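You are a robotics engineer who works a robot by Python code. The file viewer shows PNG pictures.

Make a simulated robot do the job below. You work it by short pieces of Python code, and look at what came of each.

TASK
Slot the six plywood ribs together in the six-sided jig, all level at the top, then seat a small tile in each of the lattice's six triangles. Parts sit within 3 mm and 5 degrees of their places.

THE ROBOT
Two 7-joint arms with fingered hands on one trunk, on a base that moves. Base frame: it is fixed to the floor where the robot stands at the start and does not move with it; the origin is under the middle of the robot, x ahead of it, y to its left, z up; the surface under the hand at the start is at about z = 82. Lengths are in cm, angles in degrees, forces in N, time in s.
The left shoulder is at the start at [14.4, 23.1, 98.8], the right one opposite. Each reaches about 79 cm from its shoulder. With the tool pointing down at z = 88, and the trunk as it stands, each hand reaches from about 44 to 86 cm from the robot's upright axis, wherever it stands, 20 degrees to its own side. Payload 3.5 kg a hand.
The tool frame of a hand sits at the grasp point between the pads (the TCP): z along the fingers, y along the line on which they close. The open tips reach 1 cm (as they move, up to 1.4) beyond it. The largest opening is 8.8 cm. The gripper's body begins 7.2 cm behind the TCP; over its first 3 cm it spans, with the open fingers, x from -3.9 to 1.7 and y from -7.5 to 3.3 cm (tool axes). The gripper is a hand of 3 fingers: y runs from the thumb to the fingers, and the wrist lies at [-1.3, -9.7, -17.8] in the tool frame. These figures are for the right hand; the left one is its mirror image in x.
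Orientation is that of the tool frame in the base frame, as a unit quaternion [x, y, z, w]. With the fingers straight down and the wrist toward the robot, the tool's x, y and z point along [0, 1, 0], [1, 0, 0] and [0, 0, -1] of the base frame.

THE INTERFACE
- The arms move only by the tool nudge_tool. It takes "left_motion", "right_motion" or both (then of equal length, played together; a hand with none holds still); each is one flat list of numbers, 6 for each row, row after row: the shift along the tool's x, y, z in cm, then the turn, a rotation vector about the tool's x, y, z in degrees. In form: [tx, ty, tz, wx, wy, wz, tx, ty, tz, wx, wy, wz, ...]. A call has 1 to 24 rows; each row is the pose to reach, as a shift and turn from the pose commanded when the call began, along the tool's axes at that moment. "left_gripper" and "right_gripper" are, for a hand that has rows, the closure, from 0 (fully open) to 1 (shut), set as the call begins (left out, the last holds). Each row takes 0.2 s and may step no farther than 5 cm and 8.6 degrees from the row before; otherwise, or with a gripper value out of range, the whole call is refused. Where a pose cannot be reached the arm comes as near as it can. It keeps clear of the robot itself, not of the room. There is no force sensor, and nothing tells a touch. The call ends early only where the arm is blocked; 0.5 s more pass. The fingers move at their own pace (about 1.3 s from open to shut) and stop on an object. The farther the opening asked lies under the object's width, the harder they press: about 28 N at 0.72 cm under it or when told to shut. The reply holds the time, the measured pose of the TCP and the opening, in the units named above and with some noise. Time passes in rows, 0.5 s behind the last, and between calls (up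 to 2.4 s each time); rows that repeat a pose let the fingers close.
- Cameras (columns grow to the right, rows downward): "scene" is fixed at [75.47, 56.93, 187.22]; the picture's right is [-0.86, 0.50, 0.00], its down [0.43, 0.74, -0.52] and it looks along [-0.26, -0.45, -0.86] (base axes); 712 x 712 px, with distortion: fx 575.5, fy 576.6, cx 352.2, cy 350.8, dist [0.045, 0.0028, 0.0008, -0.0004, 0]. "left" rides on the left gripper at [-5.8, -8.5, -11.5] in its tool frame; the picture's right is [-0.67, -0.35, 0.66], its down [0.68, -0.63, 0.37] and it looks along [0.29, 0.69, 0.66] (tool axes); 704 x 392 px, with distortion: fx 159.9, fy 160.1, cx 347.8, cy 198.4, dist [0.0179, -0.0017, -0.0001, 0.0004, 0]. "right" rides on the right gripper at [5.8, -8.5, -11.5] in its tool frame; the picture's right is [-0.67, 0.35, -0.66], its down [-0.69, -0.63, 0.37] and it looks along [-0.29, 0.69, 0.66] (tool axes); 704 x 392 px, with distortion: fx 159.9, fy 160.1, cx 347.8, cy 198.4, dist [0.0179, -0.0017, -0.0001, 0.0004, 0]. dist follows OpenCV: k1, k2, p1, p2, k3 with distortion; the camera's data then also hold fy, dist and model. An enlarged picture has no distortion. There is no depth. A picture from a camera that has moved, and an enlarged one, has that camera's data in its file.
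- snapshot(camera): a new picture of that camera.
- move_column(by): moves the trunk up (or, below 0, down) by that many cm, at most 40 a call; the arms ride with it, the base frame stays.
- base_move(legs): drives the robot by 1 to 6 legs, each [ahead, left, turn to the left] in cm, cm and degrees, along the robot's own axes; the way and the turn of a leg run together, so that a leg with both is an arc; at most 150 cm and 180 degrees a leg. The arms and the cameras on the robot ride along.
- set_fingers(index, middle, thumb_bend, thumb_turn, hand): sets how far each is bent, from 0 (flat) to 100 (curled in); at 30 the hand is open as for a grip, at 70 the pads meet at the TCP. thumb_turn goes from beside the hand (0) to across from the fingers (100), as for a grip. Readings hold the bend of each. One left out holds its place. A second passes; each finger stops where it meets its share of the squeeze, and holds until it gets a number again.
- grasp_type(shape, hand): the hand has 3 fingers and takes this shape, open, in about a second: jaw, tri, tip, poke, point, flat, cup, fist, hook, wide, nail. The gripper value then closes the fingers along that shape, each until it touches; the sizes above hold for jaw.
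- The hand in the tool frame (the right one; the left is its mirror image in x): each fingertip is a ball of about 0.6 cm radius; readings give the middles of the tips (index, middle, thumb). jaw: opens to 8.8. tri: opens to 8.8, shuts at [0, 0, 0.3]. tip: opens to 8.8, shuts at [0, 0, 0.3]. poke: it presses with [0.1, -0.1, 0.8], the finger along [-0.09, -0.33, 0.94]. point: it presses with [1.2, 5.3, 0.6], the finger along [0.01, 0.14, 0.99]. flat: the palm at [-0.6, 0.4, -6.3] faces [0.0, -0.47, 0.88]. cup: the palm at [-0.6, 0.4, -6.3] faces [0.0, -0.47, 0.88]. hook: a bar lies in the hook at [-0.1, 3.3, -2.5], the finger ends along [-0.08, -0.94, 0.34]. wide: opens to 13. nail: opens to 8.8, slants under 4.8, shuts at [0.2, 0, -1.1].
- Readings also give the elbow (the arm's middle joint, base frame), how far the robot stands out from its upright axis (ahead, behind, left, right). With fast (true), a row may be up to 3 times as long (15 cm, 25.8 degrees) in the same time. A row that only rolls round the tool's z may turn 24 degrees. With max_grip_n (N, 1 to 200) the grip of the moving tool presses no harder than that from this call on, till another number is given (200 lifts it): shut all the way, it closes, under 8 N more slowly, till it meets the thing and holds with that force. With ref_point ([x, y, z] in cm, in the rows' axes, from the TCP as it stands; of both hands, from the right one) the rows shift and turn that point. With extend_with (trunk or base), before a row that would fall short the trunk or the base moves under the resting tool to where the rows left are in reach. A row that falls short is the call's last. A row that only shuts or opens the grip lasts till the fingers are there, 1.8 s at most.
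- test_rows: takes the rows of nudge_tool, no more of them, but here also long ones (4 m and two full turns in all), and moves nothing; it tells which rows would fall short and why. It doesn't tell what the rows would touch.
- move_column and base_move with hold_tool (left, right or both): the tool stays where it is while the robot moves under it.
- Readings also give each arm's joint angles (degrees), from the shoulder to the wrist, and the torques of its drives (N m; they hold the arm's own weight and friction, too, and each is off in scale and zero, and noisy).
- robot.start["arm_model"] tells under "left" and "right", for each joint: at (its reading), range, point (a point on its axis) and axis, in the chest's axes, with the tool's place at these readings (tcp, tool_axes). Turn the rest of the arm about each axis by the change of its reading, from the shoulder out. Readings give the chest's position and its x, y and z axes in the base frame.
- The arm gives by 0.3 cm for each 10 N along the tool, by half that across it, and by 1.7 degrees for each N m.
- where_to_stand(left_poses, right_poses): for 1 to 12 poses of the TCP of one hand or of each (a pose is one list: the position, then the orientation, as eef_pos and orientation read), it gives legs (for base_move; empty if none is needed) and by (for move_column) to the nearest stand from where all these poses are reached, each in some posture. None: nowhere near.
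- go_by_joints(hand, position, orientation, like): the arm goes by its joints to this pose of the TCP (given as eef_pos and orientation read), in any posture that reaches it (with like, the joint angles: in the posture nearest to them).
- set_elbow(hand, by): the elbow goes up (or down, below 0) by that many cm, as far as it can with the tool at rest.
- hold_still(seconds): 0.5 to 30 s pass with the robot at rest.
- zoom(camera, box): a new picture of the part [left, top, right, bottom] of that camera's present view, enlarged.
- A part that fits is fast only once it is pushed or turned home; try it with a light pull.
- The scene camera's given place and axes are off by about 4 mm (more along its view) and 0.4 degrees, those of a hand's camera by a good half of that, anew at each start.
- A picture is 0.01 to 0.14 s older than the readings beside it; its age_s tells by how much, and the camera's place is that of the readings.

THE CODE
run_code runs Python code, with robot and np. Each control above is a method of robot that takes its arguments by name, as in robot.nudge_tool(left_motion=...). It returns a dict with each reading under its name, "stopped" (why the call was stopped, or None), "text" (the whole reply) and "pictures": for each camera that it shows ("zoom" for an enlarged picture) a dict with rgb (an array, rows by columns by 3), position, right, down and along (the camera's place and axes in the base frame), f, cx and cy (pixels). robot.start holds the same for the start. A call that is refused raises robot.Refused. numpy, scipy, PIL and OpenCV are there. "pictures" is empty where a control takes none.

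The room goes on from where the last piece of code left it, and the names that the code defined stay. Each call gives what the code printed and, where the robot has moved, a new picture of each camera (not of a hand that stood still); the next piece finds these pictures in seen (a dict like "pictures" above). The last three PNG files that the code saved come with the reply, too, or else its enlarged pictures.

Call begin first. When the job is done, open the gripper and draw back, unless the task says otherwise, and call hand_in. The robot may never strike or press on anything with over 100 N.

Request:
begin()

```text
The code runs in /workdir/runs/start0.
t: 0.0
left_eef_pos: [50.81, 23.79, 109.97]
left_orientation: [0.707, 0.707, -0.001, 0.0]
left_width: 8.77
left_shape: jaw
left_bend: [30.0, 30.0, 30.0, 97.0]
left_fingertips: [[-0.53, 4.83, 0.27], [0.85, 4.97, 0.31], [-0.05, -5.04, 0.08]]
left_joint angles: [128.8, 84.5, -53.4, 107.7, 141.1, -129.5, 100.9]
left_joint torques: [8.74, -0.16, 5.23, -2.33, -0.22, -0.03, -0.04]
left_elbow: [29.67, 46.03, 111.35]
right_eef_pos: [51.46, -13.7, 111.15]
right_orientation: [0.707, 0.707, 0.0, 0.0]
right_width: 8.76
right_shape: jaw
right_bend: [30.0, 30.0, 30.0, 97.0]
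right_fingertips: [[0.46, 4.86, 0.25], [-0.87, 5.04, 0.27], [-0.07, -5.01, 0.1]]
right_joint angles: [153.2, 71.8, -81.9, 103.0, -117.6, 114.4, -153.3]
right_joint torques: [8.42, -0.53, 4.75, -3.87, -0.43, -0.32, 0.05]
right_elbow: [30.77, -39.45, 118.67]
trunk travel left (down, up): [-7.5, 38.0]
robot x, y, heading: [0.01, -0.28, -0.1]
stands out: [57.8, 24.4, 52.9, 45.7]
chest position: [8.6, 0.09, 97.82]
chest axes: [[0.9281, -0.0001, -0.3723], [0.0, 1.0, -0.0004], [0.3723, 0.0003, 0.9281]]
at 0 s; pictures: scene, right, left
```

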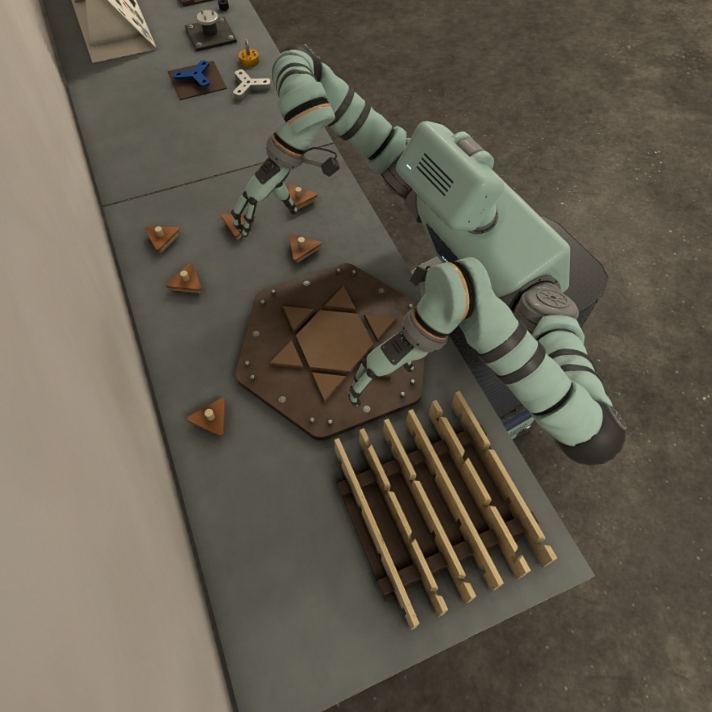

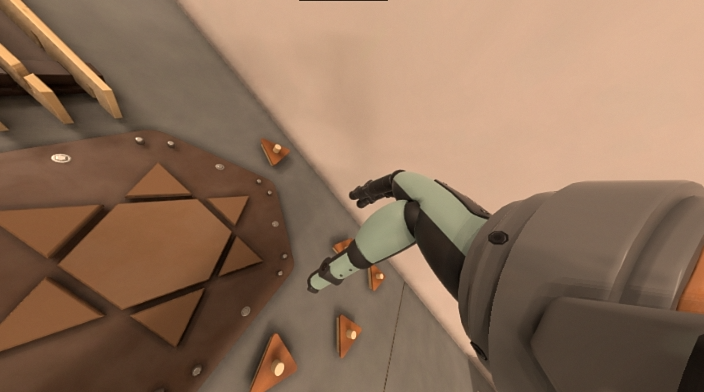

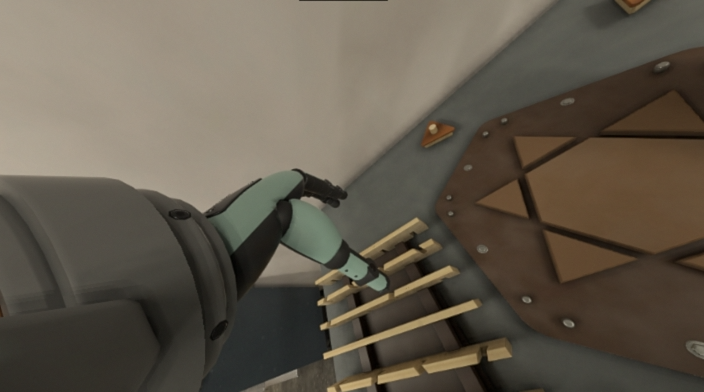

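```python
import numpy as np, cv2
from PIL import Image
print(robot.start.keys())
print({k:v for k,v in robot.start['pictures']['scene'].items() if k!='rgb'})
print(robot.start['arm_model'])
z1=robot.zoom(camera='scene',box=[320,380,580,640])
z2=robot.zoom(camera='scene',box=[225,245,435,455])
z3=robot.zoom(camera='scene',box=[130,140,340,350])
for z in (z1,z2,z3):
    print({k:(v if k!='rgb' else v.shape) for k,v in z['pictures']['zoom'].items()})
print(z1['text'])
```

```text
dict_keys(['stopped', 'text', 't', 'left_eef_pos', 'left_orientation', 'left_width', 'left_shape', 'left_bend', 'left_fingertips', 'left_joint angles', 'left_joint torques', 'left_elbow', 'right_eef_pos', 'right_orientation', 'right_width', 'right_shape', 'right_bend', 'right_fingertips', 'right_joint angles', 'right_joint torques', 'right_elbow', 'trunk travel left (down, up)', 'robot x, y, heading', 'stands out', 'chest position', 'chest axes', 'pictures', 'arm_model'])
{'position': array([ 75.47,  56.93, 187.22]), 'right': array([-0.8632,  0.5049,  0.    ]), 'down': array([ 0.4324,  0.7391, -0.5165]), 'along': array([-0.2608, -0.4458, -0.8563]), 'f': 575.5, 'cx': 352.2, 'cy': 350.8, 'fy': 576.6, 'dist': array([ 0.045 ,  0.0028,  0.0008, -0.0004,  0.    ]), 'model': 'radial', 'age_s': 0.115}
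{'left': {'at': [128.81, 84.45, -53.38, 107.74, 141.14, -129.47, 100.94], 'range': [[-66.0, 170.0], [-23.0, 147.0], [-147.0, 147.0], [2.0, 144.0], [-164.0, 164.0], [-164.0, 164.0], [-172.0, 172.0]], 'point': [[3.52, 17.27, 0.0], [5.06, 23.05, 3.11], [7.76, 30.36, 7.67], [14.63, 45.77, 20.63], [16.53, 40.26, 28.25], [18.45, 24.89, 40.0], [23.17, 24.9, 37.17]], 'axis': [[0.0015, -0.9552, -0.2958], [-0.6302, -0.2306, 0.7414], [-0.2988, -0.8094, -0.5057], [0.9333, -0.1371, -0.3319], [-0.0988, 0.7905, -0.6044], [-0.8663, 0.1636, -0.472], [-0.8576, -0.0005, 0.5143]], 'slides': [False, False, False, False, False, False, False], 'tcp': [34.11, 23.63, 27.16], 'tool_axes': [[-0.0008, 1.0, -0.0003], [0.9269, 0.0008, 0.3754], [0.3754, 0.0, -0.9269]]}, 'right': {'at': [153.24, 71.77, -81.87, 103.01, -117.63, 114.38, -153.27], 'range': [[-66.0, 170.0], [-23.0, 147.0], [-147.0, 147.0], [2.0, 144.0], [-164.0, 164.0], [-164.0, 164.0], [-172.0, 172.0]], 'point': [[3.53, -17.34, -0.01], [4.41, -22.96, 3.59], [6.73, -28.62, 10.24], [12.84, -39.56, 27.44], [15.27, -32.58, 33.55], [18.58, -15.07, 41.33], [23.3, -15.07, 38.5]], 'axis': [[-0.0012, -0.9554, 0.2952], [0.8949, -0.1328, -0.426], [0.2576, -0.6259, 0.7362], [-0.9375, 0.0227, 0.3474], [0.1702, 0.9005, 0.4003], [0.2286, 0.7745, -0.5899], [0.8574, 0.0008, -0.5146]], 'slides': [False, False, False, False, False, False, False], 'tcp': [34.23, -13.78, 28.48], 'tool_axes': [[0.0003, 1.0, 0.0019], [0.927, -0.001, 0.3751], [0.3751, 0.0017, -0.927]]}}
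{'position': array([ 75.47,  56.93, 187.22]), 'right': array([-0.8632,  0.5049,  0.    ]), 'down': array([ 0.4324,  0.7391, -0.5165]), 'along': array([-0.2608, -0.4458, -0.8563]), 'f': 1584.9, 'cx': 88.6, 'cy': -76.5, 'age_s': 0.115, 'rgb': (712, 712, 3)}
{'position': array([ 75.47,  56.93, 187.22]), 'right': array([-0.8632,  0.5049,  0.    ]), 'down': array([ 0.4324,  0.7391, -0.5165]), 'along': array([-0.2608, -0.4458, -0.8563]), 'f': 1954.8, 'cx': 430.9, 'cy': 358.8, 'age_s': 0.115, 'rgb': (712, 712, 3)}
{'position': array([ 75.47,  56.93, 187.22]), 'right': array([-0.8632,  0.5049,  0.    ]), 'down': array([ 0.4324,  0.7391, -0.5165]), 'along': array([-0.2608, -0.4458, -0.8563]), 'f': 1965.3, 'cx': 753.4, 'cy': 714.6, 'age_s': 0.115, 'rgb': (712, 712, 3)}
2.75 times; it has an f, cx and cy of its own
at 0 s; pictures: 002_zoom.png, 003_zoom.png, 004_zoom.png
```

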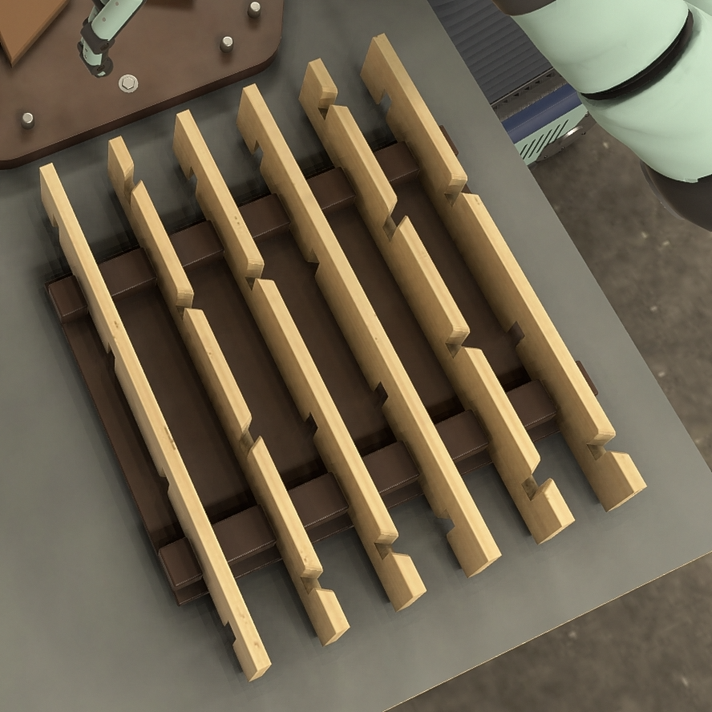

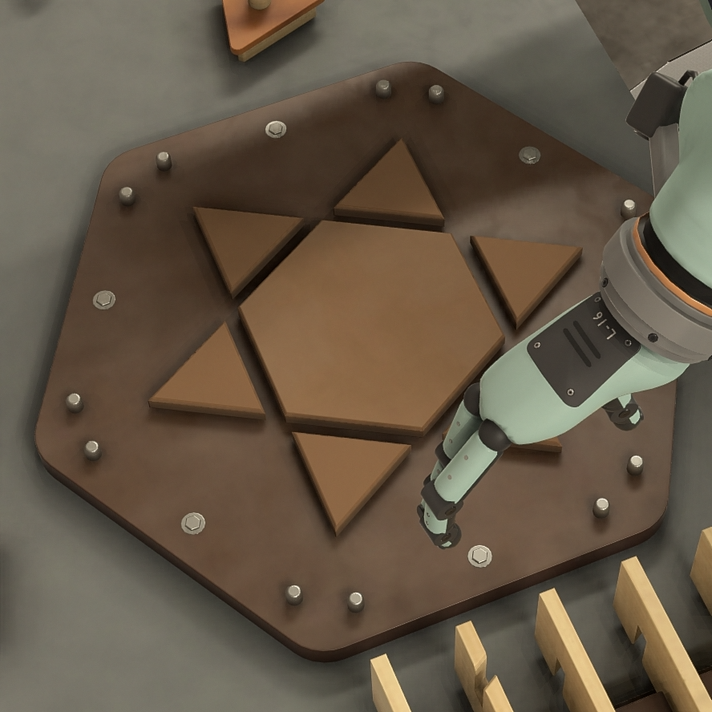

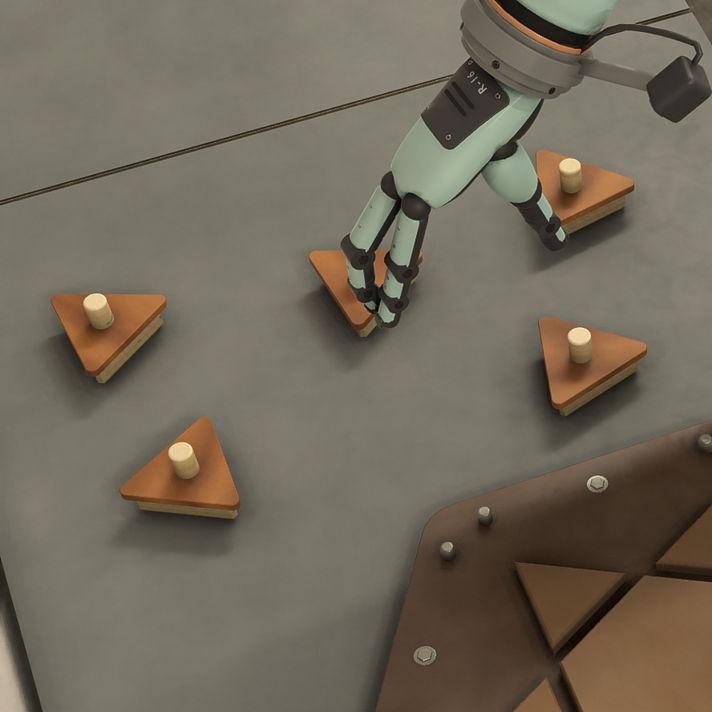

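```python
import time, os
print(os.getcwd(), os.listdir('.'))
a=robot.zoom(camera='scene',box=[325,400,445,520])
b=robot.zoom(camera='scene',box=[375,520,495,640])
c=robot.zoom(camera='scene',box=[445,475,565,595])
```

```text
/workdir/runs/start0 ['now.json', '.link', '.new', '.mark', '.shown', 'printed.txt', 'pics']
at 0 s; pictures: 005_zoom.png, 006_zoom.png, 007_zoom.png
```

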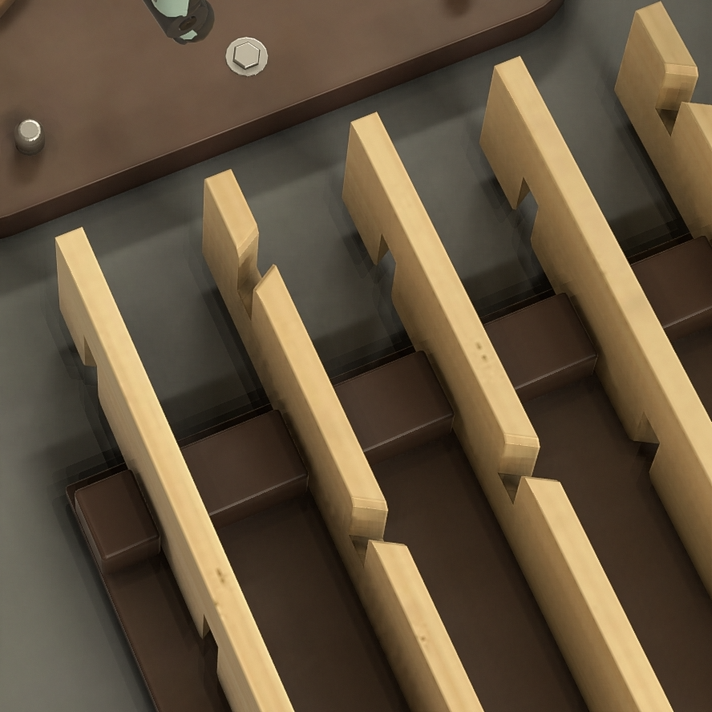

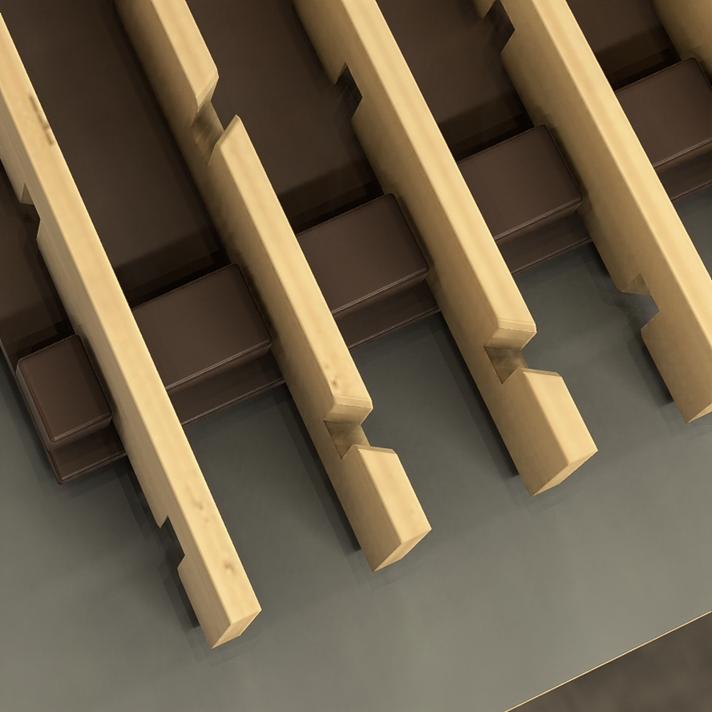

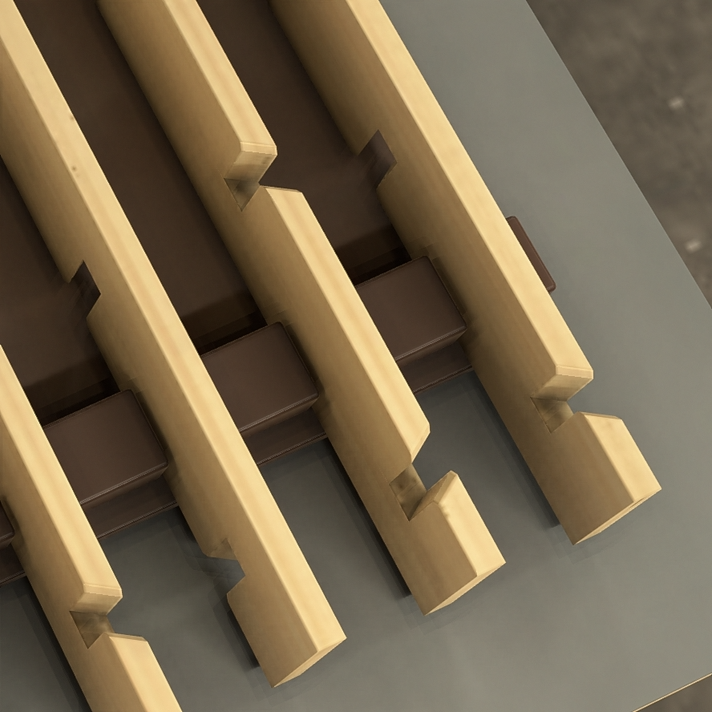

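```python
lib = r'''
import numpy as np, cv2, pickle
from PIL import Image
from scipy.spatial.transform import Rotation as Rot
from scipy.optimize import least_squares
np.set_printoptions(precision=3,suppress=True,linewidth=160)
def camR(p):
    M=np.array([p['right'],p['down'],p['along']],float)
    u,s,vt=np.linalg.svd(M); return u@vt
def camK(p):
    return np.array([[p['f'],0,p['cx']],[0,p.get('fy',p['f']),p['cy']],[0,0,1.]])
def camD(p):
    return np.array(p['dist'],float) if 'dist' in p and p['dist'] is not None else np.zeros(5)
def proj(p,X):
    X=np.atleast_2d(np.array(X,float))
    c=(X-p['position'])@camR(p).T
    x=c[:,0]/c[:,2]; y=c[:,1]/c[:,2]
    k1,k2,p1,p2,k3=camD(p); r2=x*x+y*y
    g=1+k1*r2+k2*r2**2+k3*r2**3
    xd=x*g+2*p1*x*y+p2*(r2+2*x*x); yd=y*g+p1*(r2+2*y*y)+2*p2*x*y
    K=camK(p)
    return np.stack([K[0,0]*xd+K[0,2],K[1,1]*yd+K[1,2]],1)
def rays(p,uv):
    uv=np.atleast_2d(np.array(uv,float)); K=camK(p)
    xd=(uv[:,0]-K[0,2])/K[0,0]; yd=(uv[:,1]-K[1,2])/K[1,1]
    k1,k2,p1,p2,k3=camD(p); x=xd.copy(); y=yd.copy()
    for i in range(30):
        r2=x*x+y*y; g=1+k1*r2+k2*r2**2+k3*r2**3
        x=(xd-2*p1*x*y-p2*(r2+2*x*x))/g; y=(yd-p1*(r2+2*y*y)-2*p2*x*y)/g
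    d=np.stack([x,y,np.ones_like(x)],1)@camR(p)
    return d/np.linalg.norm(d,axis=1,keepdims=True)
def onz(p,uv,z):
    d=rays(p,uv); t=(z-p['position'][2])/d[:,2]
    return p['position']+d*t[:,None]
def tri(obs):
    A=np.zeros((3,3)); b=np.zeros(3); L=[]
    for p,uv in obs:
        d=rays(p,uv)[0]; M=np.eye(3)-np.outer(d,d); A+=M; b+=M@p['position']; L.append((M,p['position']))
    X=np.linalg.solve(A,b)
    return X,[round(float(np.linalg.norm(M@(X-c))),3) for M,c in L]
def ortho(p,x0,x1,y0,y1,z,s):
    # top view: up=+x, left=+y
    H=int((x1-x0)*s); W=int((y1-y0)*s)
    r,c=np.mgrid[0:H,0:W]
    X=np.stack([x1-r/s,y1-c/s,np.full(r.shape,z)],-1).reshape(-1,3)
    uv=proj(p,X).reshape(H,W,2).astype(np.float32)
    return cv2.remap(p['rgb'],uv[...,0],uv[...,1],cv2.INTER_CUBIC)
def save(im,name):
    Image.fromarray(np.ascontiguousarray(im)).save(name)
'''
open('lib.py','w').write(lib); exec(lib)
S0=robot.start['pictures']['scene']; L0=robot.start['pictures']['left']; R0=robot.start['pictures']['right']
Z1=z1['pictures']['zoom'];Z2=z2['pictures']['zoom'];Z3=z3['pictures']['zoom']
# bolt
print(tri([(Z2,(480,556)),(R0,(61,158)),(L0,(482,249))]))
print(tri([(Z2,(193,523)),(R0,(219,167)),(L0,(567,102))]))
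print(tri([(Z2,(104,299)),(R0,(275,224)),(L0,(662,66))]))
print(tri([(Z2,(275,129)),(R0,(245,311))]))
print('hex tip', tri([(Z2,(337,527)),(R0,(159,163)),(L0,(515,137))]))
print('rib end', tri([(Z1,(45,165)),(R0,(120,115)),(L0,(420,220))]))
for z in (87,):
    print(onz(Z1,[(45,165),(261,671),(113,139),(338,630),(182,111),(415,594),(249,86),(491,558),(315,60),(565,521),(378,35),(638,488)],z))
print(onz(S0,[(594,575),(340,160),(330,708),(236,705),(103,207)],82))
save(ortho(S0,20,95,-40,75,84,8),'o.png')
```

```text
(array([48.41 , 16.197, 83.838]), [0.132, 0.207, 0.167])
(array([58.58 ,  2.532, 90.712]), [7.012, 0.743, 7.406])
(array([ 57.254, -11.675,  86.645]), [3.235, 1.351, 4.337])
(array([ 43.986, -17.432,  83.99 ]), [0.023, 0.023])
hex tip (array([54.742,  7.701, 91.343]), [5.506, 1.651, 5.62])
rib end (array([57.487, 19.674, 86.021]), [0.592, 0.899, 1.206])
[[57.124 19.727 87.   ]
 [61.733 53.076 87.   ]
 [52.183 20.419 87.   ]
 [56.665 53.528 87.   ]
 [47.012 21.03  87.   ]
 [51.633 54.213 87.   ]
 [41.983 21.776 87.   ]
 [46.542 54.883 87.   ]
 [36.88  22.436 87.   ]
 [41.405 55.462 87.   ]
 [31.909 23.066 87.   ]
 [36.355 56.205 87.   ]]
[[ 30.28   61.55   82.   ]
 [ 16.413 -50.425  82.   ]
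 [ 78.594  55.55   82.   ]
 [ 90.825  47.856  82.   ]
 [ 75.767 -64.988  82.   ]]
at 0 s; pictures: o.png
```

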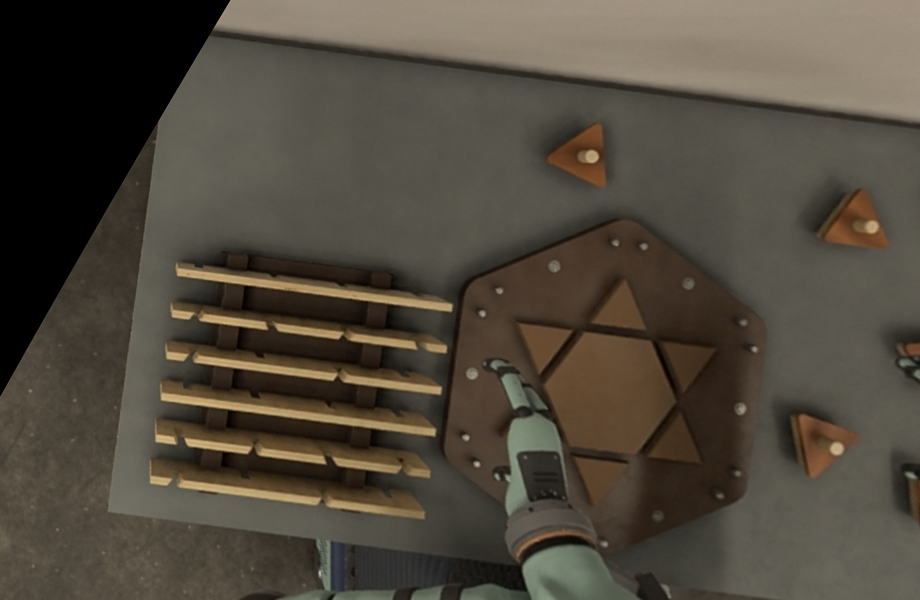

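```python
lib2 = r'''
AM=robot.start['arm_model']
def fk(h,q,full=False):
    m=AM[h]; R=np.eye(3); t=np.zeros(3); axs=[]; pts=[]
    for i in range(7):
        a=np.array(m['axis'][i]); a=a/np.linalg.norm(a); p=np.array(m['point'][i])
        axs.append(R@a); pts.append(R@p+t)
        th=np.radians(q[i]-m['at'][i]); K=np.array([[0,-a[2],a[1]],[a[2],0,-a[0]],[-a[1],a[0],0]])
        Ri=np.eye(3)+np.sin(th)*K+(1-np.cos(th))*K@K
        t=R@(p-Ri@p)+t; R=R@Ri
    P=R@np.array(m['tcp'])+t; Rt=R@np.array(m['tool_axes']).T
    return (P,Rt,np.array(axs),np.array(pts)) if full else (P,Rt)
def Rdown(yaw):
    c,s=np.cos(np.radians(yaw)),np.sin(np.radians(yaw))
    return np.array([[-s,c,0],[c,s,0],[0,0,-1.]]).T
def ik(h,P,R,q0,it=60,margin=3):
    rg=np.array(AM[h]['range']); q=np.array(q0,float); lo=rg[:,0]+margin; hi=rg[:,1]-margin
    for k in range(it):
        p,r,ax,pt=fk(h,q,True)
        M=R@r.T
        e=np.r_[P-p,20*Rot.from_matrix(M).as_rotvec()]
        if np.linalg.norm(e)<0.02: return q,True
        J=np.vstack([np.cross(ax,p-pt).T,20*ax.T])
        w=np.ones(7)
        for _ in range(2):
            Jw=J*w
            dq=w*(Jw.T@np.linalg.solve(Jw@Jw.T+1.0*np.eye(6),e))
            bad=((q<=lo)&(dq<0))|((q>=hi)&(dq>0))
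            if not bad.any(): break
            w[bad]=0
        dq=np.degrees(dq); m=np.abs(dq).max()
        if m>20: dq*=20/m
        q=np.clip(q+dq,lo,hi)
    return q,False
def chest(r): return np.array(r['chest position']),np.array(r['chest axes']).T
'''
open('lib2.py','w').write(lib2); exec(lib2)
cp,cR=chest(robot.start)
def sweep(h,P,cp,cR):
    out=[]
    q0,ok=ik(h,cR.T@(np.array(P)-cp),cR.T@Rdown(0),AM[h]['at'])
    if not ok: return None
    for sg in (-1,1):
        q=q0.copy(); y=0
        while abs(y)<200:
            qn,ok=ik(h,cR.T@(np.array(P)-cp),cR.T@Rdown(y+sg*10),q)
            if not ok: break
            q=qn; y+=sg*10
        out.append(y)
    return out
t=time.time()
for x in (35,45,55,65):
    print(x,[ (y,sweep('left',(x,y,87),cp,cR)) for y in (-15,0,15,30,45)])
print(time.time()-t)
q=Rot.from_matrix(Rdown(-7)).as_quat()
for yaw in (-7,-67,-127,53,113):
    for h in ('left','right'):
        r=robot.where_to_stand(**{h+'_poses':[[46,-1,87]+list(Rot.from_matrix(Rdown(yaw)).as_quat())]})
        print(yaw,h,r['text'])
```

```text
35 [(-15, [-170, 20]), (0, None), (15, None), (30, None), (45, None)]
45 [(-15, [-160, 50]), (0, [-150, 50]), (15, None), (30, None), (45, [-70, 100])]
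55 [(-15, [-130, 60]), (0, [-140, 70]), (15, [-120, 80]), (30, [-100, 80]), (45, [-80, 100])]
65 [(-15, [-80, 20]), (0, [-120, 80]), (15, [-120, 90]), (30, [-100, 100]), (45, [-70, 120])]
3.576303005218506
-7 left legs: []
by: 0.0
-7 right legs: []
by: 0.0
-67 left legs: []
by: 0.0
-67 right legs: []
by: 0.0
-127 left legs: []
by: 0.0
-127 right legs: [[0.0, 7.5, 0.0]]
by: 0.0
53 left legs: []
by: 0.0
53 right legs: []
by: 0.0
113 left legs: [[0.0, -7.5, 0.0]]
by: 0.0
113 right legs: []
by: 0.0
at 0 s; pictures: scene
```

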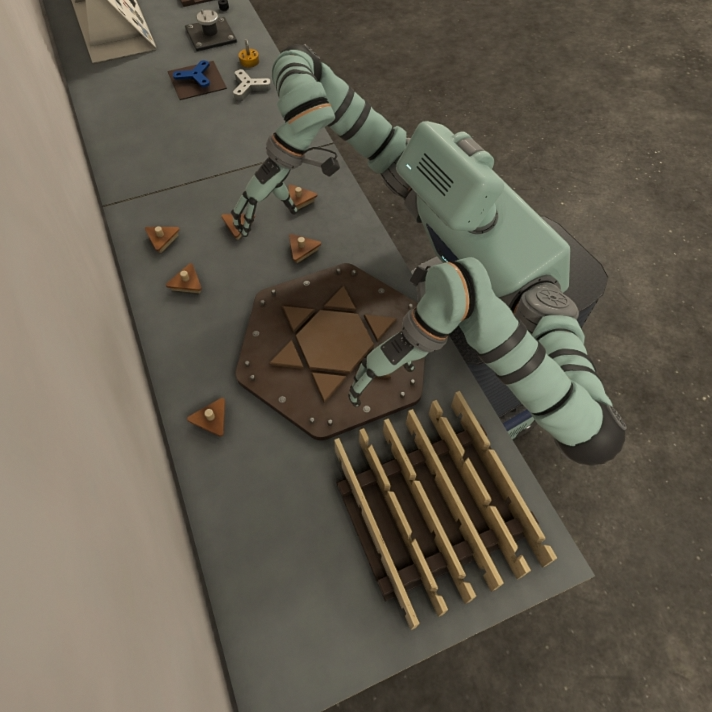

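```python
def show(r,keys=('t','stopped','left_eef_pos','left_orientation','left_width','left_joint angles','left_elbow','right_eef_pos','right_orientation','right_width','right_joint angles','right_elbow','robot x, y, heading','chest position','chest axes','trunk travel left (down, up)','stands out')):
    for k in keys: print(k,':',r.get(k))
r=robot.move_column(by=12); show(r)
r=robot.base_move(legs=[[-10,0,0]]); show(r)
print(r['text'])
```

```text
t : 2.0
stopped : None
left_eef_pos : [50.98, 23.67, 121.8]
left_orientation : [0.708, 0.706, -0.004, 0.001]
left_width : 8.77
left_joint angles : [118.5, 79.5, -64.4, 101.0, 128.3, -112.3, 86.6]
left_elbow : [24.95, 45.0, 126.38]
right_eef_pos : [51.64, -13.66, 123.08]
right_orientation : [0.707, 0.707, 0.0, 0.0]
right_width : 8.77
right_joint angles : [136.9, 66.2, -84.8, 95.8, -115.3, 103.3, -152.6]
right_elbow : [26.83, -38.1, 132.3]
robot x, y, heading : [0.01, -0.28, -0.1]
chest position : [2.85, 0.02, 111.45]
chest axes : [[0.9828, -0.0001, -0.1845], [0.0, 1.0, -0.0004], [0.1845, 0.0004, 0.9828]]
trunk travel left (down, up) : [-19.5, 26.0]
stands out : [58.0, 23.0, 51.5, 44.9]
t : 3.7
stopped : None
left_eef_pos : [40.94, 23.62, 122.04]
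left_orientation : [0.707, 0.707, -0.001, 0.0]
left_width : 8.77
left_joint angles : [118.6, 79.4, -64.5, 100.7, 128.4, -112.6, 86.4]
left_elbow : [15.45, 45.12, 126.56]
right_eef_pos : [41.57, -13.65, 123.16]
right_orientation : [0.707, 0.707, 0.0, 0.001]
right_width : 8.77
right_joint angles : [136.9, 66.1, -84.8, 95.6, -115.3, 103.3, -152.8]
right_elbow : [16.89, -38.22, 132.53]
robot x, y, heading : [-9.8, -0.31, 0.2]
chest position : [-7.06, -0.05, 111.39]
chest axes : [[0.9833, -0.0001, -0.1821], [0.0, 1.0, -0.0004], [0.1821, 0.0004, 0.9833]]
trunk travel left (down, up) : [-19.3, 26.1]
stands out : [57.8, 23.0, 51.4, 44.9]
t: 3.7
left_eef_pos: [40.94, 23.62, 122.04]
left_orientation: [0.707, 0.707, -0.001, 0.0]
left_width: 8.77
left_shape: jaw
left_bend: [30.0, 30.0, 30.0, 97.0]
left_fingertips: [[-0.53, 4.83, 0.27], [0.85, 4.97, 0.31], [-0.05, -5.04, 0.08]]
left_joint angles: [118.6, 79.4, -64.5, 100.7, 128.4, -112.6, 86.4]
left_joint torques: [9.75, -0.07, 5.74, -2.12, -0.31, 0.13, -0.03]
left_elbow: [15.45, 45.12, 126.56]
right_eef_pos: [41.57, -13.65, 123.16]
right_orientation: [0.707, 0.707, 0.0, 0.001]
right_width: 8.77
right_shape: jaw
right_bend: [30.0, 30.0, 30.0, 97.0]
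right_fingertips: [[0.46, 4.86, 0.25], [-0.87, 5.04, 0.27], [-0.07, -5.01, 0.1]]
right_joint angles: [136.9, 66.1, -84.8, 95.6, -115.3, 103.3, -152.8]
right_joint torques: [9.73, 0.81, 5.15, -3.96, -0.45, -0.32, -0.03]
right_elbow: [16.89, -38.22, 132.53]
trunk travel left (down, up): [-19.3, 26.1]
robot x, y, heading: [-9.8, -0.31, 0.2]
stands out: [57.8, 23.0, 51.4, 44.9]
chest position: [-7.06, -0.05, 111.39]
chest axes: [[0.9833, -0.0001, -0.1821], [0.0, 1.0, -0.0004], [0.1821, 0.0004, 0.9833]]
at 4 s; pictures: scene, right, left
```

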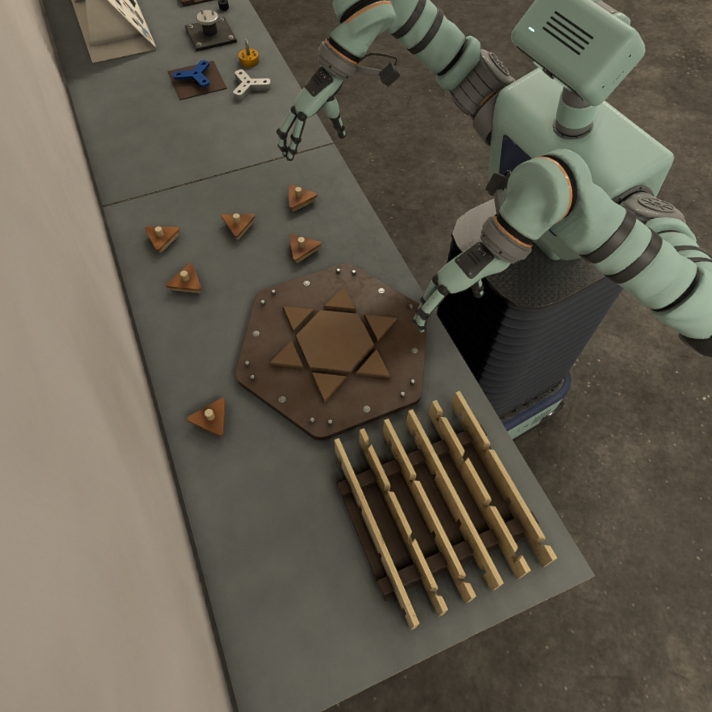

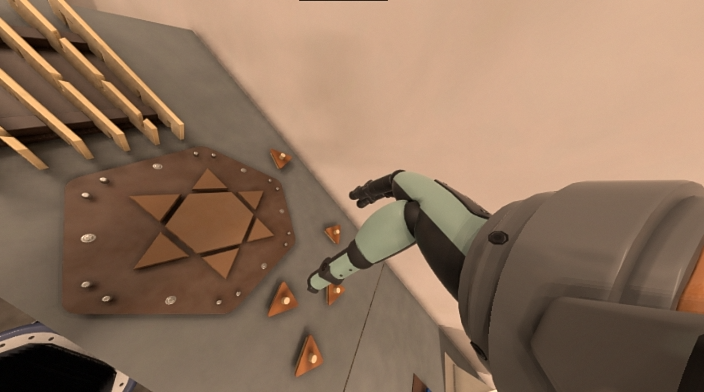

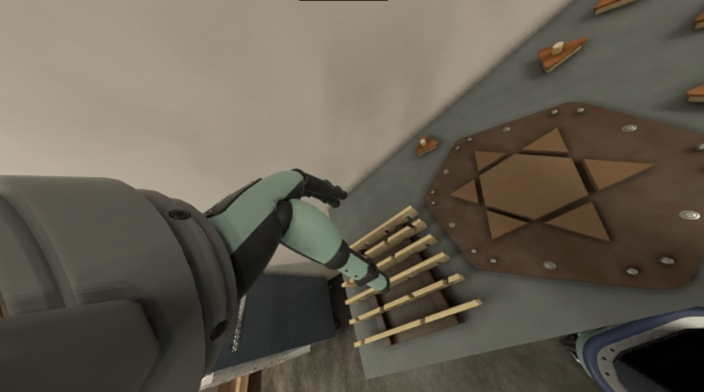

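```python
lib3=r'''
ST={'r':None}
def upd(r):
    ST['r']=r; return r
def pose(h,r=None):
    r=r or ST['r']
    return np.array(r[h+'_eef_pos'],float),Rot.from_quat(r[h+'_orientation']).as_matrix()
def zoom(cam,box):
    box=[int(round(b)) for b in box]
    z=robot.zoom(camera=cam,box=box); p=dict(z['pictures']['zoom']); p['cam']=cam
    return p
def snap(cam):
    z=robot.snapshot(camera=cam); p=dict(z['pictures'][cam]); p['cam']=cam
    return p
'''
open('lib3.py','w').write(lib3); exec(lib3); upd(r)
zz=robot.zoom(camera='left',box=[420,60,704,330]); print(zz.keys()); print({k:(v if k!='rgb' else v.shape) for k,v in zz['pictures']['zoom'].items()})
JL1=dict(zz['pictures']['zoom'],cam='left')
JR1=zoom('right',[50,110,310,340])
JS1=zoom('scene',[230,250,430,450])
print({k:(v if k!='rgb' else v.shape) for k,v in JR1.items()})
```

```text
dict_keys(['stopped', 'text', '1.47 times; it has an f, cx and cy of its own', 'pictures'])
{'position': array([ 32.62,  17.89, 133.48]), 'right': array([-0.349, -0.671, -0.654]), 'down': array([-0.628,  0.685, -0.368]), 'along': array([ 0.695,  0.283, -0.661]), 'f': 234.9, 'cx': 191.1, 'cy': 199.9, 'age_s': 0.123, 'rgb': (390, 704, 3)}
{'position': array([ 33.15,  -7.82, 134.76]), 'right': array([ 0.347, -0.67 ,  0.656]), 'down': array([-0.629, -0.685, -0.367]), 'along': array([ 0.695, -0.285, -0.659]), 'f': 274.6, 'cx': 599.3, 'cy': 150.5, 'age_s': 0.128, 'rgb': (390, 704, 3), 'cam': 'right'}
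at 4 s; pictures: 022_zoom.png, 023_zoom.png, 024_zoom.png
```

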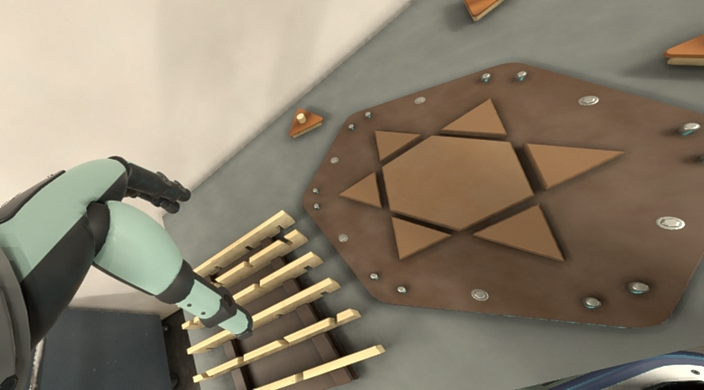

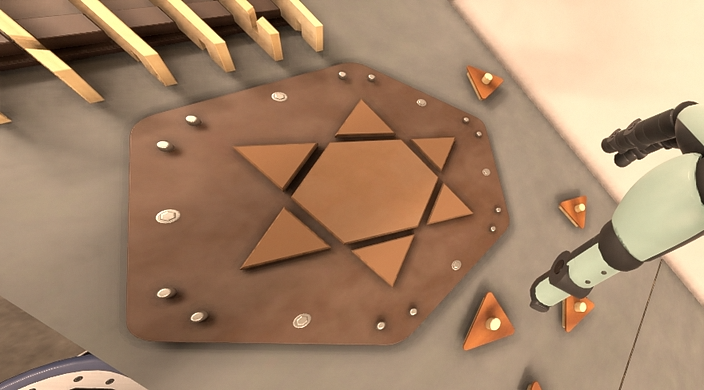

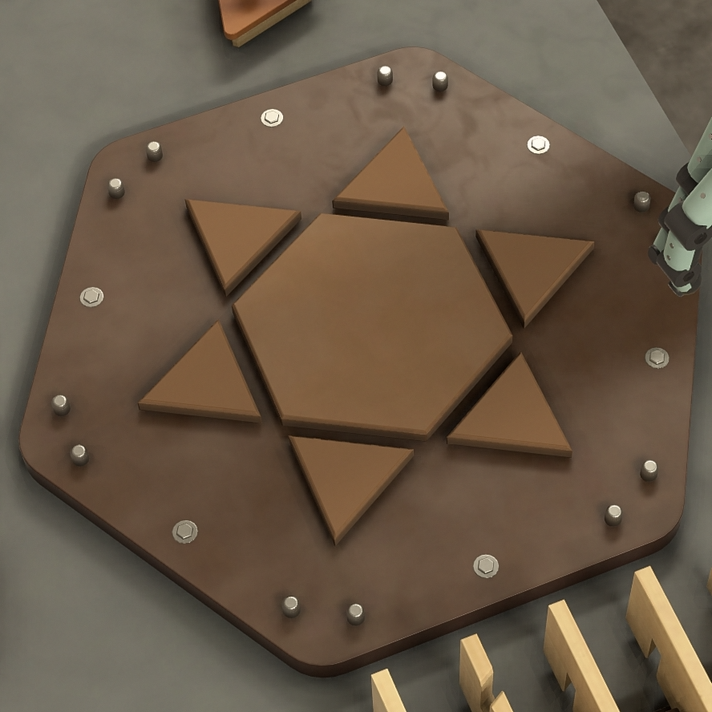

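```python
lib4=r'''
def mkrows(R0,way,step=3.0,astep=6.0,hold=0):
    # way: list of (dP world, dR world) from the start pose
    rows=[]; p0=np.zeros(3); r0=Rot.identity()
    for dP,dR in way:
        dP=np.array(dP,float); r1=Rot.from_matrix(dR) if dR is not None else r0
        rv=(r1*r0.inv()).as_rotvec()
        n=max(1,int(np.ceil(np.linalg.norm(dP-p0)/step-1e-6)),int(np.ceil(np.degrees(np.linalg.norm(rv))/astep-1e-6)))
        for i in range(1,n+1):
            p=p0+(dP-p0)*i/n; r=Rot.from_rotvec(rv*i/n)*r0
            rows.append(np.r_[R0.T@p,np.degrees(R0.T@r.as_rotvec())])
        p0=dP; r0=r1
    rows+= [rows[-1]]*hold
    return np.array(rows)
def play(h,rows,grip=None,**kw):
    a={h+'_motion':[float(v) for v in np.array(rows).ravel()]}
    if grip is not None: a[h+'_gripper']=float(grip)
    r=upd(robot.nudge_tool(**a,**kw))
    if r['stopped']: print('STOPPED',r['stopped'])
    return r
def rel(h,dP,dR=None,step=3.0,astep=6.0,hold=0,grip=None,**kw):
    dP=np.array(dP,float); rv=Rot.from_matrix(dR).as_rotvec() if dR is not None else np.zeros(3)
    n=max(1,int(np.ceil(np.linalg.norm(dP)/step-1e-6)),int(np.ceil(np.degrees(np.linalg.norm(rv))/astep-1e-6)))
    k=int(np.ceil(n/(24-hold)))
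    for j in range(k):
        P,R=pose(h)
        rows=mkrows(R,[(dP/k,Rot.from_rotvec(rv/k).as_matrix())],step,astep,hold if j==k-1 else 0)
        r=play(h,rows,grip,**kw)
        if r['stopped']: break
    return r
def goto(h,P,R=None,fine=0,**kw):
    P0,R0=pose(h)
    if R is None: R=R0
    r=rel(h,np.array(P)-P0,R@R0.T,**kw)
    for i in range(fine):
        if r['stopped']: break
        P0,R0=pose(h)
        if np.linalg.norm(P-P0)<0.04 and np.degrees(Rot.from_matrix(R@R0.T).magnitude())<0.15: break
        r=rel(h,np.array(P)-P0,R@R0.T,hold=1)
    return r
def test(h,P,R):
    P0,R0=pose(h)
    row=np.r_[R0.T@(np.array(P)-P0),np.degrees(Rot.from_matrix(R0.T@R).as_rotvec())]
    return robot.test_rows(**{h+'_motion':[float(v) for v in row]})['text']
def yawof(R): return float(np.degrees(np.arctan2(R[1,1],R[0,1])))
def st(h):
    r=ST['r']; P,R=pose(h); y=yawof(R); tl=np.degrees(Rot.from_matrix(Rdown(y).T@R).as_rotvec())
    print(h,'t',r['t'],'P',P,'yaw %.2f'%y,'tilt',tl[:2].round(2),'w',r[h+'_width'],'q',r[h+'_joint angles'],'elb',r[h+'_elbow'])
def Rz(a): return Rot.from_euler('z',a,degrees=True).as_matrix()
'''
open('lib4.py','w').write(lib4); exec(lib4)
A=[]
for i in range(6):
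    r=upd(robot.hold_still(seconds=0.5)); A.append(r['left_eef_pos']+r['left_orientation']+r['robot x, y, heading']+r['left_joint torques'])
A=np.array(A); print(A); print(A.std(0))
bs=[(272,117),(538,144),(657,357),(486,566),(184,531),(91,297)]
bl=[(588,100),(670,223),(480,295),(343,238),(335,160),(420,100)]
br=[(456,265),(302,321),(167,216),(279,97),(421,102),(486,172)]
B0=onz(JS1,bs,83.9); print(B0)
print(proj(JL1,B0)); print(proj(JR1,B0))
```

```text
[[ 40.89   23.65  121.99    0.707   0.707   0.      0.     -9.76   -0.31    0.2     9.62   -0.23    5.73   -2.23   -0.31    0.11   -0.07 ]
 [ 41.16   23.65  121.93    0.707   0.707  -0.001   0.     -9.76   -0.31    0.2    10.49    0.65    5.79   -1.8    -0.26    0.08   -0.06 ]
 [ 41.21   23.65  121.91    0.707   0.707  -0.001   0.     -9.76   -0.31    0.2    10.69    0.59    5.95   -1.85   -0.18    0.03   -0.01 ]
 [ 41.21   23.72  122.      0.707   0.707  -0.001   0.     -9.76   -0.31    0.2    10.16    0.06    5.89   -2.01   -0.23    0.05   -0.01 ]
 [ 41.2    23.72  122.01    0.707   0.707  -0.001   0.     -9.76   -0.31    0.2    10.06    0.3     5.81   -1.95   -0.22    0.05   -0.04 ]
 [ 41.2    23.72  122.01    0.707   0.707  -0.001   0.     -9.76   -0.31    0.2    10.25    0.28    5.88   -2.11   -0.21    0.04   -0.04 ]]
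[0.115 0.035 0.04  0.    0.    0.    0.    0.    0.    0.    0.338 0.3   0.073 0.147 0.041 0.027 0.023]
[[ 43.862 -17.484  83.9  ]
 [ 30.454  -7.173  83.9  ]
 [ 32.649   9.637  83.9  ]
 [ 48.316  16.151  83.9  ]
 [ 61.79    5.771  83.9  ]
 [ 59.581 -10.981  83.9  ]]
[[592.526  99.425]
 [677.191 223.373]
 [484.024 296.802]
 [344.122 238.969]
 [334.987 160.131]
 [420.899  99.661]]
[[453.785 266.807]
 [296.213 324.05 ]
 [158.863 218.577]
 [273.667  96.474]
 [419.114 102.374]
 [484.523 172.251]]
at 7 s; pictures: scene
```

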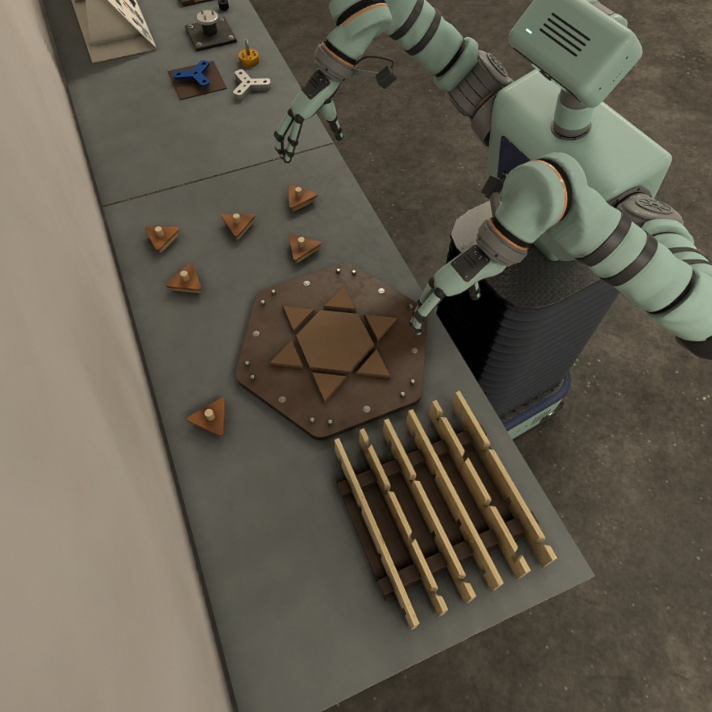

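```python
lib5=r'''
from scipy.ndimage import map_coordinates, gaussian_filter, gaussian_filter1d
def zoomat(cam,full,X,half):
    u,v=proj(full,X)[0]; H,W=full['rgb'].shape[:2]
    hw=half; hh=half*H/W
    if not(3<u<W-3 and 3<v<H-3): return None
    if (np.array(X)-full['position'])@full['along']<0: return None
    u=np.clip(u,hw,W-hw); v=np.clip(v,hh,H-hh)
    return zoom(cam,[u-hw,v-hh,u+hw,v+hh])
def findbolt(p,X,rad=0.85,s=40,half=2.2):
    im=ortho(p,X[0]-half,X[0]+half,X[1]-half,X[1]+half,X[2],s).astype(float)
    g=gaussian_filter(im[...,2],1.0); n=g.shape[0]
    k=np.zeros((int(2.6*rad*s)|1,)*2,np.float32); c=k.shape[0]//2
    yy,xx=np.mgrid[:k.shape[0],:k.shape[0]]; rr=np.hypot(yy-c,xx-c)/s
    k[rr<rad]=1
    m=cv2.matchTemplate(g.astype(np.float32),k,cv2.TM_CCOEFF_NORMED); j=np.unravel_index(m.argmax(),m.shape); sc=m.max()
    cy,cx=j[0]+c,j[1]+c
    th=np.linspace(0,2*np.pi,72,endpoint=False); rs=np.arange(rad*s*0.8,rad*s*1.25,0.25)
    for it in range(2):
        pr=map_coordinates(g,[cy+np.outer(np.sin(th),rs),cx+np.outer(np.cos(th),rs)],order=1)
        d=-np.gradient(gaussian_filter1d(pr,2,axis=1),axis=1); e=rs[d.argmax(1)]
        px=cx+e*np.cos(th); py=cy+e*np.sin(th)
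        f=least_squares(lambda a:np.hypot(px-a[0],py-a[1])-a[2],[cx,cy,rad*s],loss='cauchy',f_scale=0.5)
        cx,cy,r_=f.x
    Y=np.array([X[0]+half-cy/s,X[1]+half-cx/s,X[2]])
    vis=im.clip(0,255).astype(np.uint8).copy(); cv2.circle(vis,(int(cx*16),int(cy*16)),int(r_*16),(0,255,0),1,cv2.LINE_AA,4)
    return proj(p,Y)[0],dict(score=sc,rad=r_/s,res=np.median(np.abs(f.fun))/s,Y=Y,vis=vis)
def nopix(p): return {k:v for k,v in p.items() if k!='rgb'}
def boltviews(cam,B,half=59):
    full=snap(cam); out=[]; vis=[]
    for i,X in enumerate(B):
        p=zoomat(cam,full,X,half if cam=='scene' else 60)
        if p is None: vis.append(np.zeros((176,176,3),np.uint8)); continue
        uv,d=findbolt(p,X); ok=d['score']>0.7 and d['res']<0.03
        print(cam,i,ok,d['Y'],'sc %.2f rad %.3f res %.3f'%(d['score'],d['rad'],d['res']))
        vis.append(d['vis'][:176,:176])
        if ok: out.append((cam,i,nopix(p),uv))
    return out,np.hstack(vis)
'''
open('lib5.py','w').write(lib5); exec(lib5)
st('right')
r=goto('right',[42,-32,118],Rdown(0)); st('right')
OBS=[]
o,v1=boltviews('scene',B0); OBS+=o
print(test('left',[50,12,103],Rdown(0)))
r=goto('left',[50,12,103],Rdown(0),hold=3); st('left'); print(r['chest position'])
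o,v2=boltviews('left',B0); OBS+=o
save(np.vstack([v1,v2]),'b.png')
```

```text
right t 6.8 P [ 41.65 -13.68 123.19] yaw -0.16 tilt [0. 0.] w 8.77 q [137.1, 66.2, -84.8, 95.8, -115.3, 103.4, -152.7] elb [16.74, -38.11, 132.62]
right t 8.8 P [ 42.15 -32.03 118.13] yaw -0.16 tilt [0. 0.] w 8.77 q [126.5, 92.3, -85.8, 102.0, -112.2, 93.2, -169.7] elb [9.53, -48.35, 126.39]
scene 0 True [ 43.882 -17.49   83.9  ] sc 0.71 rad 0.722 res 0.014
scene 1 True [30.466 -7.122 83.9  ] sc 0.73 rad 0.716 res 0.005
scene 2 False [32.756  9.799 83.9  ] sc 0.70 rad 0.837 res 0.051
scene 3 True [48.328 16.109 83.9  ] sc 0.72 rad 0.709 res 0.004
scene 4 True [61.738  5.791 83.9  ] sc 0.73 rad 0.728 res 0.009
scene 5 True [ 59.54  -11.008  83.9  ] sc 0.72 rad 0.711 res 0.004
every row is in reach
left fingertips at the last pose, as now bent (base frame): [[54.7, 11.5, 102.9], [54.8, 12.9, 102.8], [44.8, 12.0, 103.0]]
left t 11.9 P [ 49.96  11.73 103.35] yaw -0.00 tilt [-0.08  0.08] w 8.77 q [101.2, 55.9, -71.2, 97.5, 95.7, -93.5, 94.6] elb [25.09, 37.51, 118.58]
[-6.97, -0.0, 111.43]
left 3 True [48.249 16.214 83.9  ] sc 0.74 rad 0.713 res 0.004
left 4 True [61.74   5.849 83.9  ] sc 0.75 rad 0.723 res 0.003
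left 5 True [ 59.489 -11.021  83.9  ] sc 0.73 rad 0.722 res 0.004
Traceback (most recent call last):
  File "code8", line 49, in <module>
    save(np.vstack([v1,v2]),'b.png')
         ~~~~~~~~~^^^^^^^^^
ValueError: all the input array dimensions except for the concatenation axis must match exactly, but along dimension 1, the array at index 0 has size 1051 and the array at index 1 has size 1054
at 12 s; pictures: scene, right, left, 043_zoom.png, 044_zoom.png, 045_zoom.png
```

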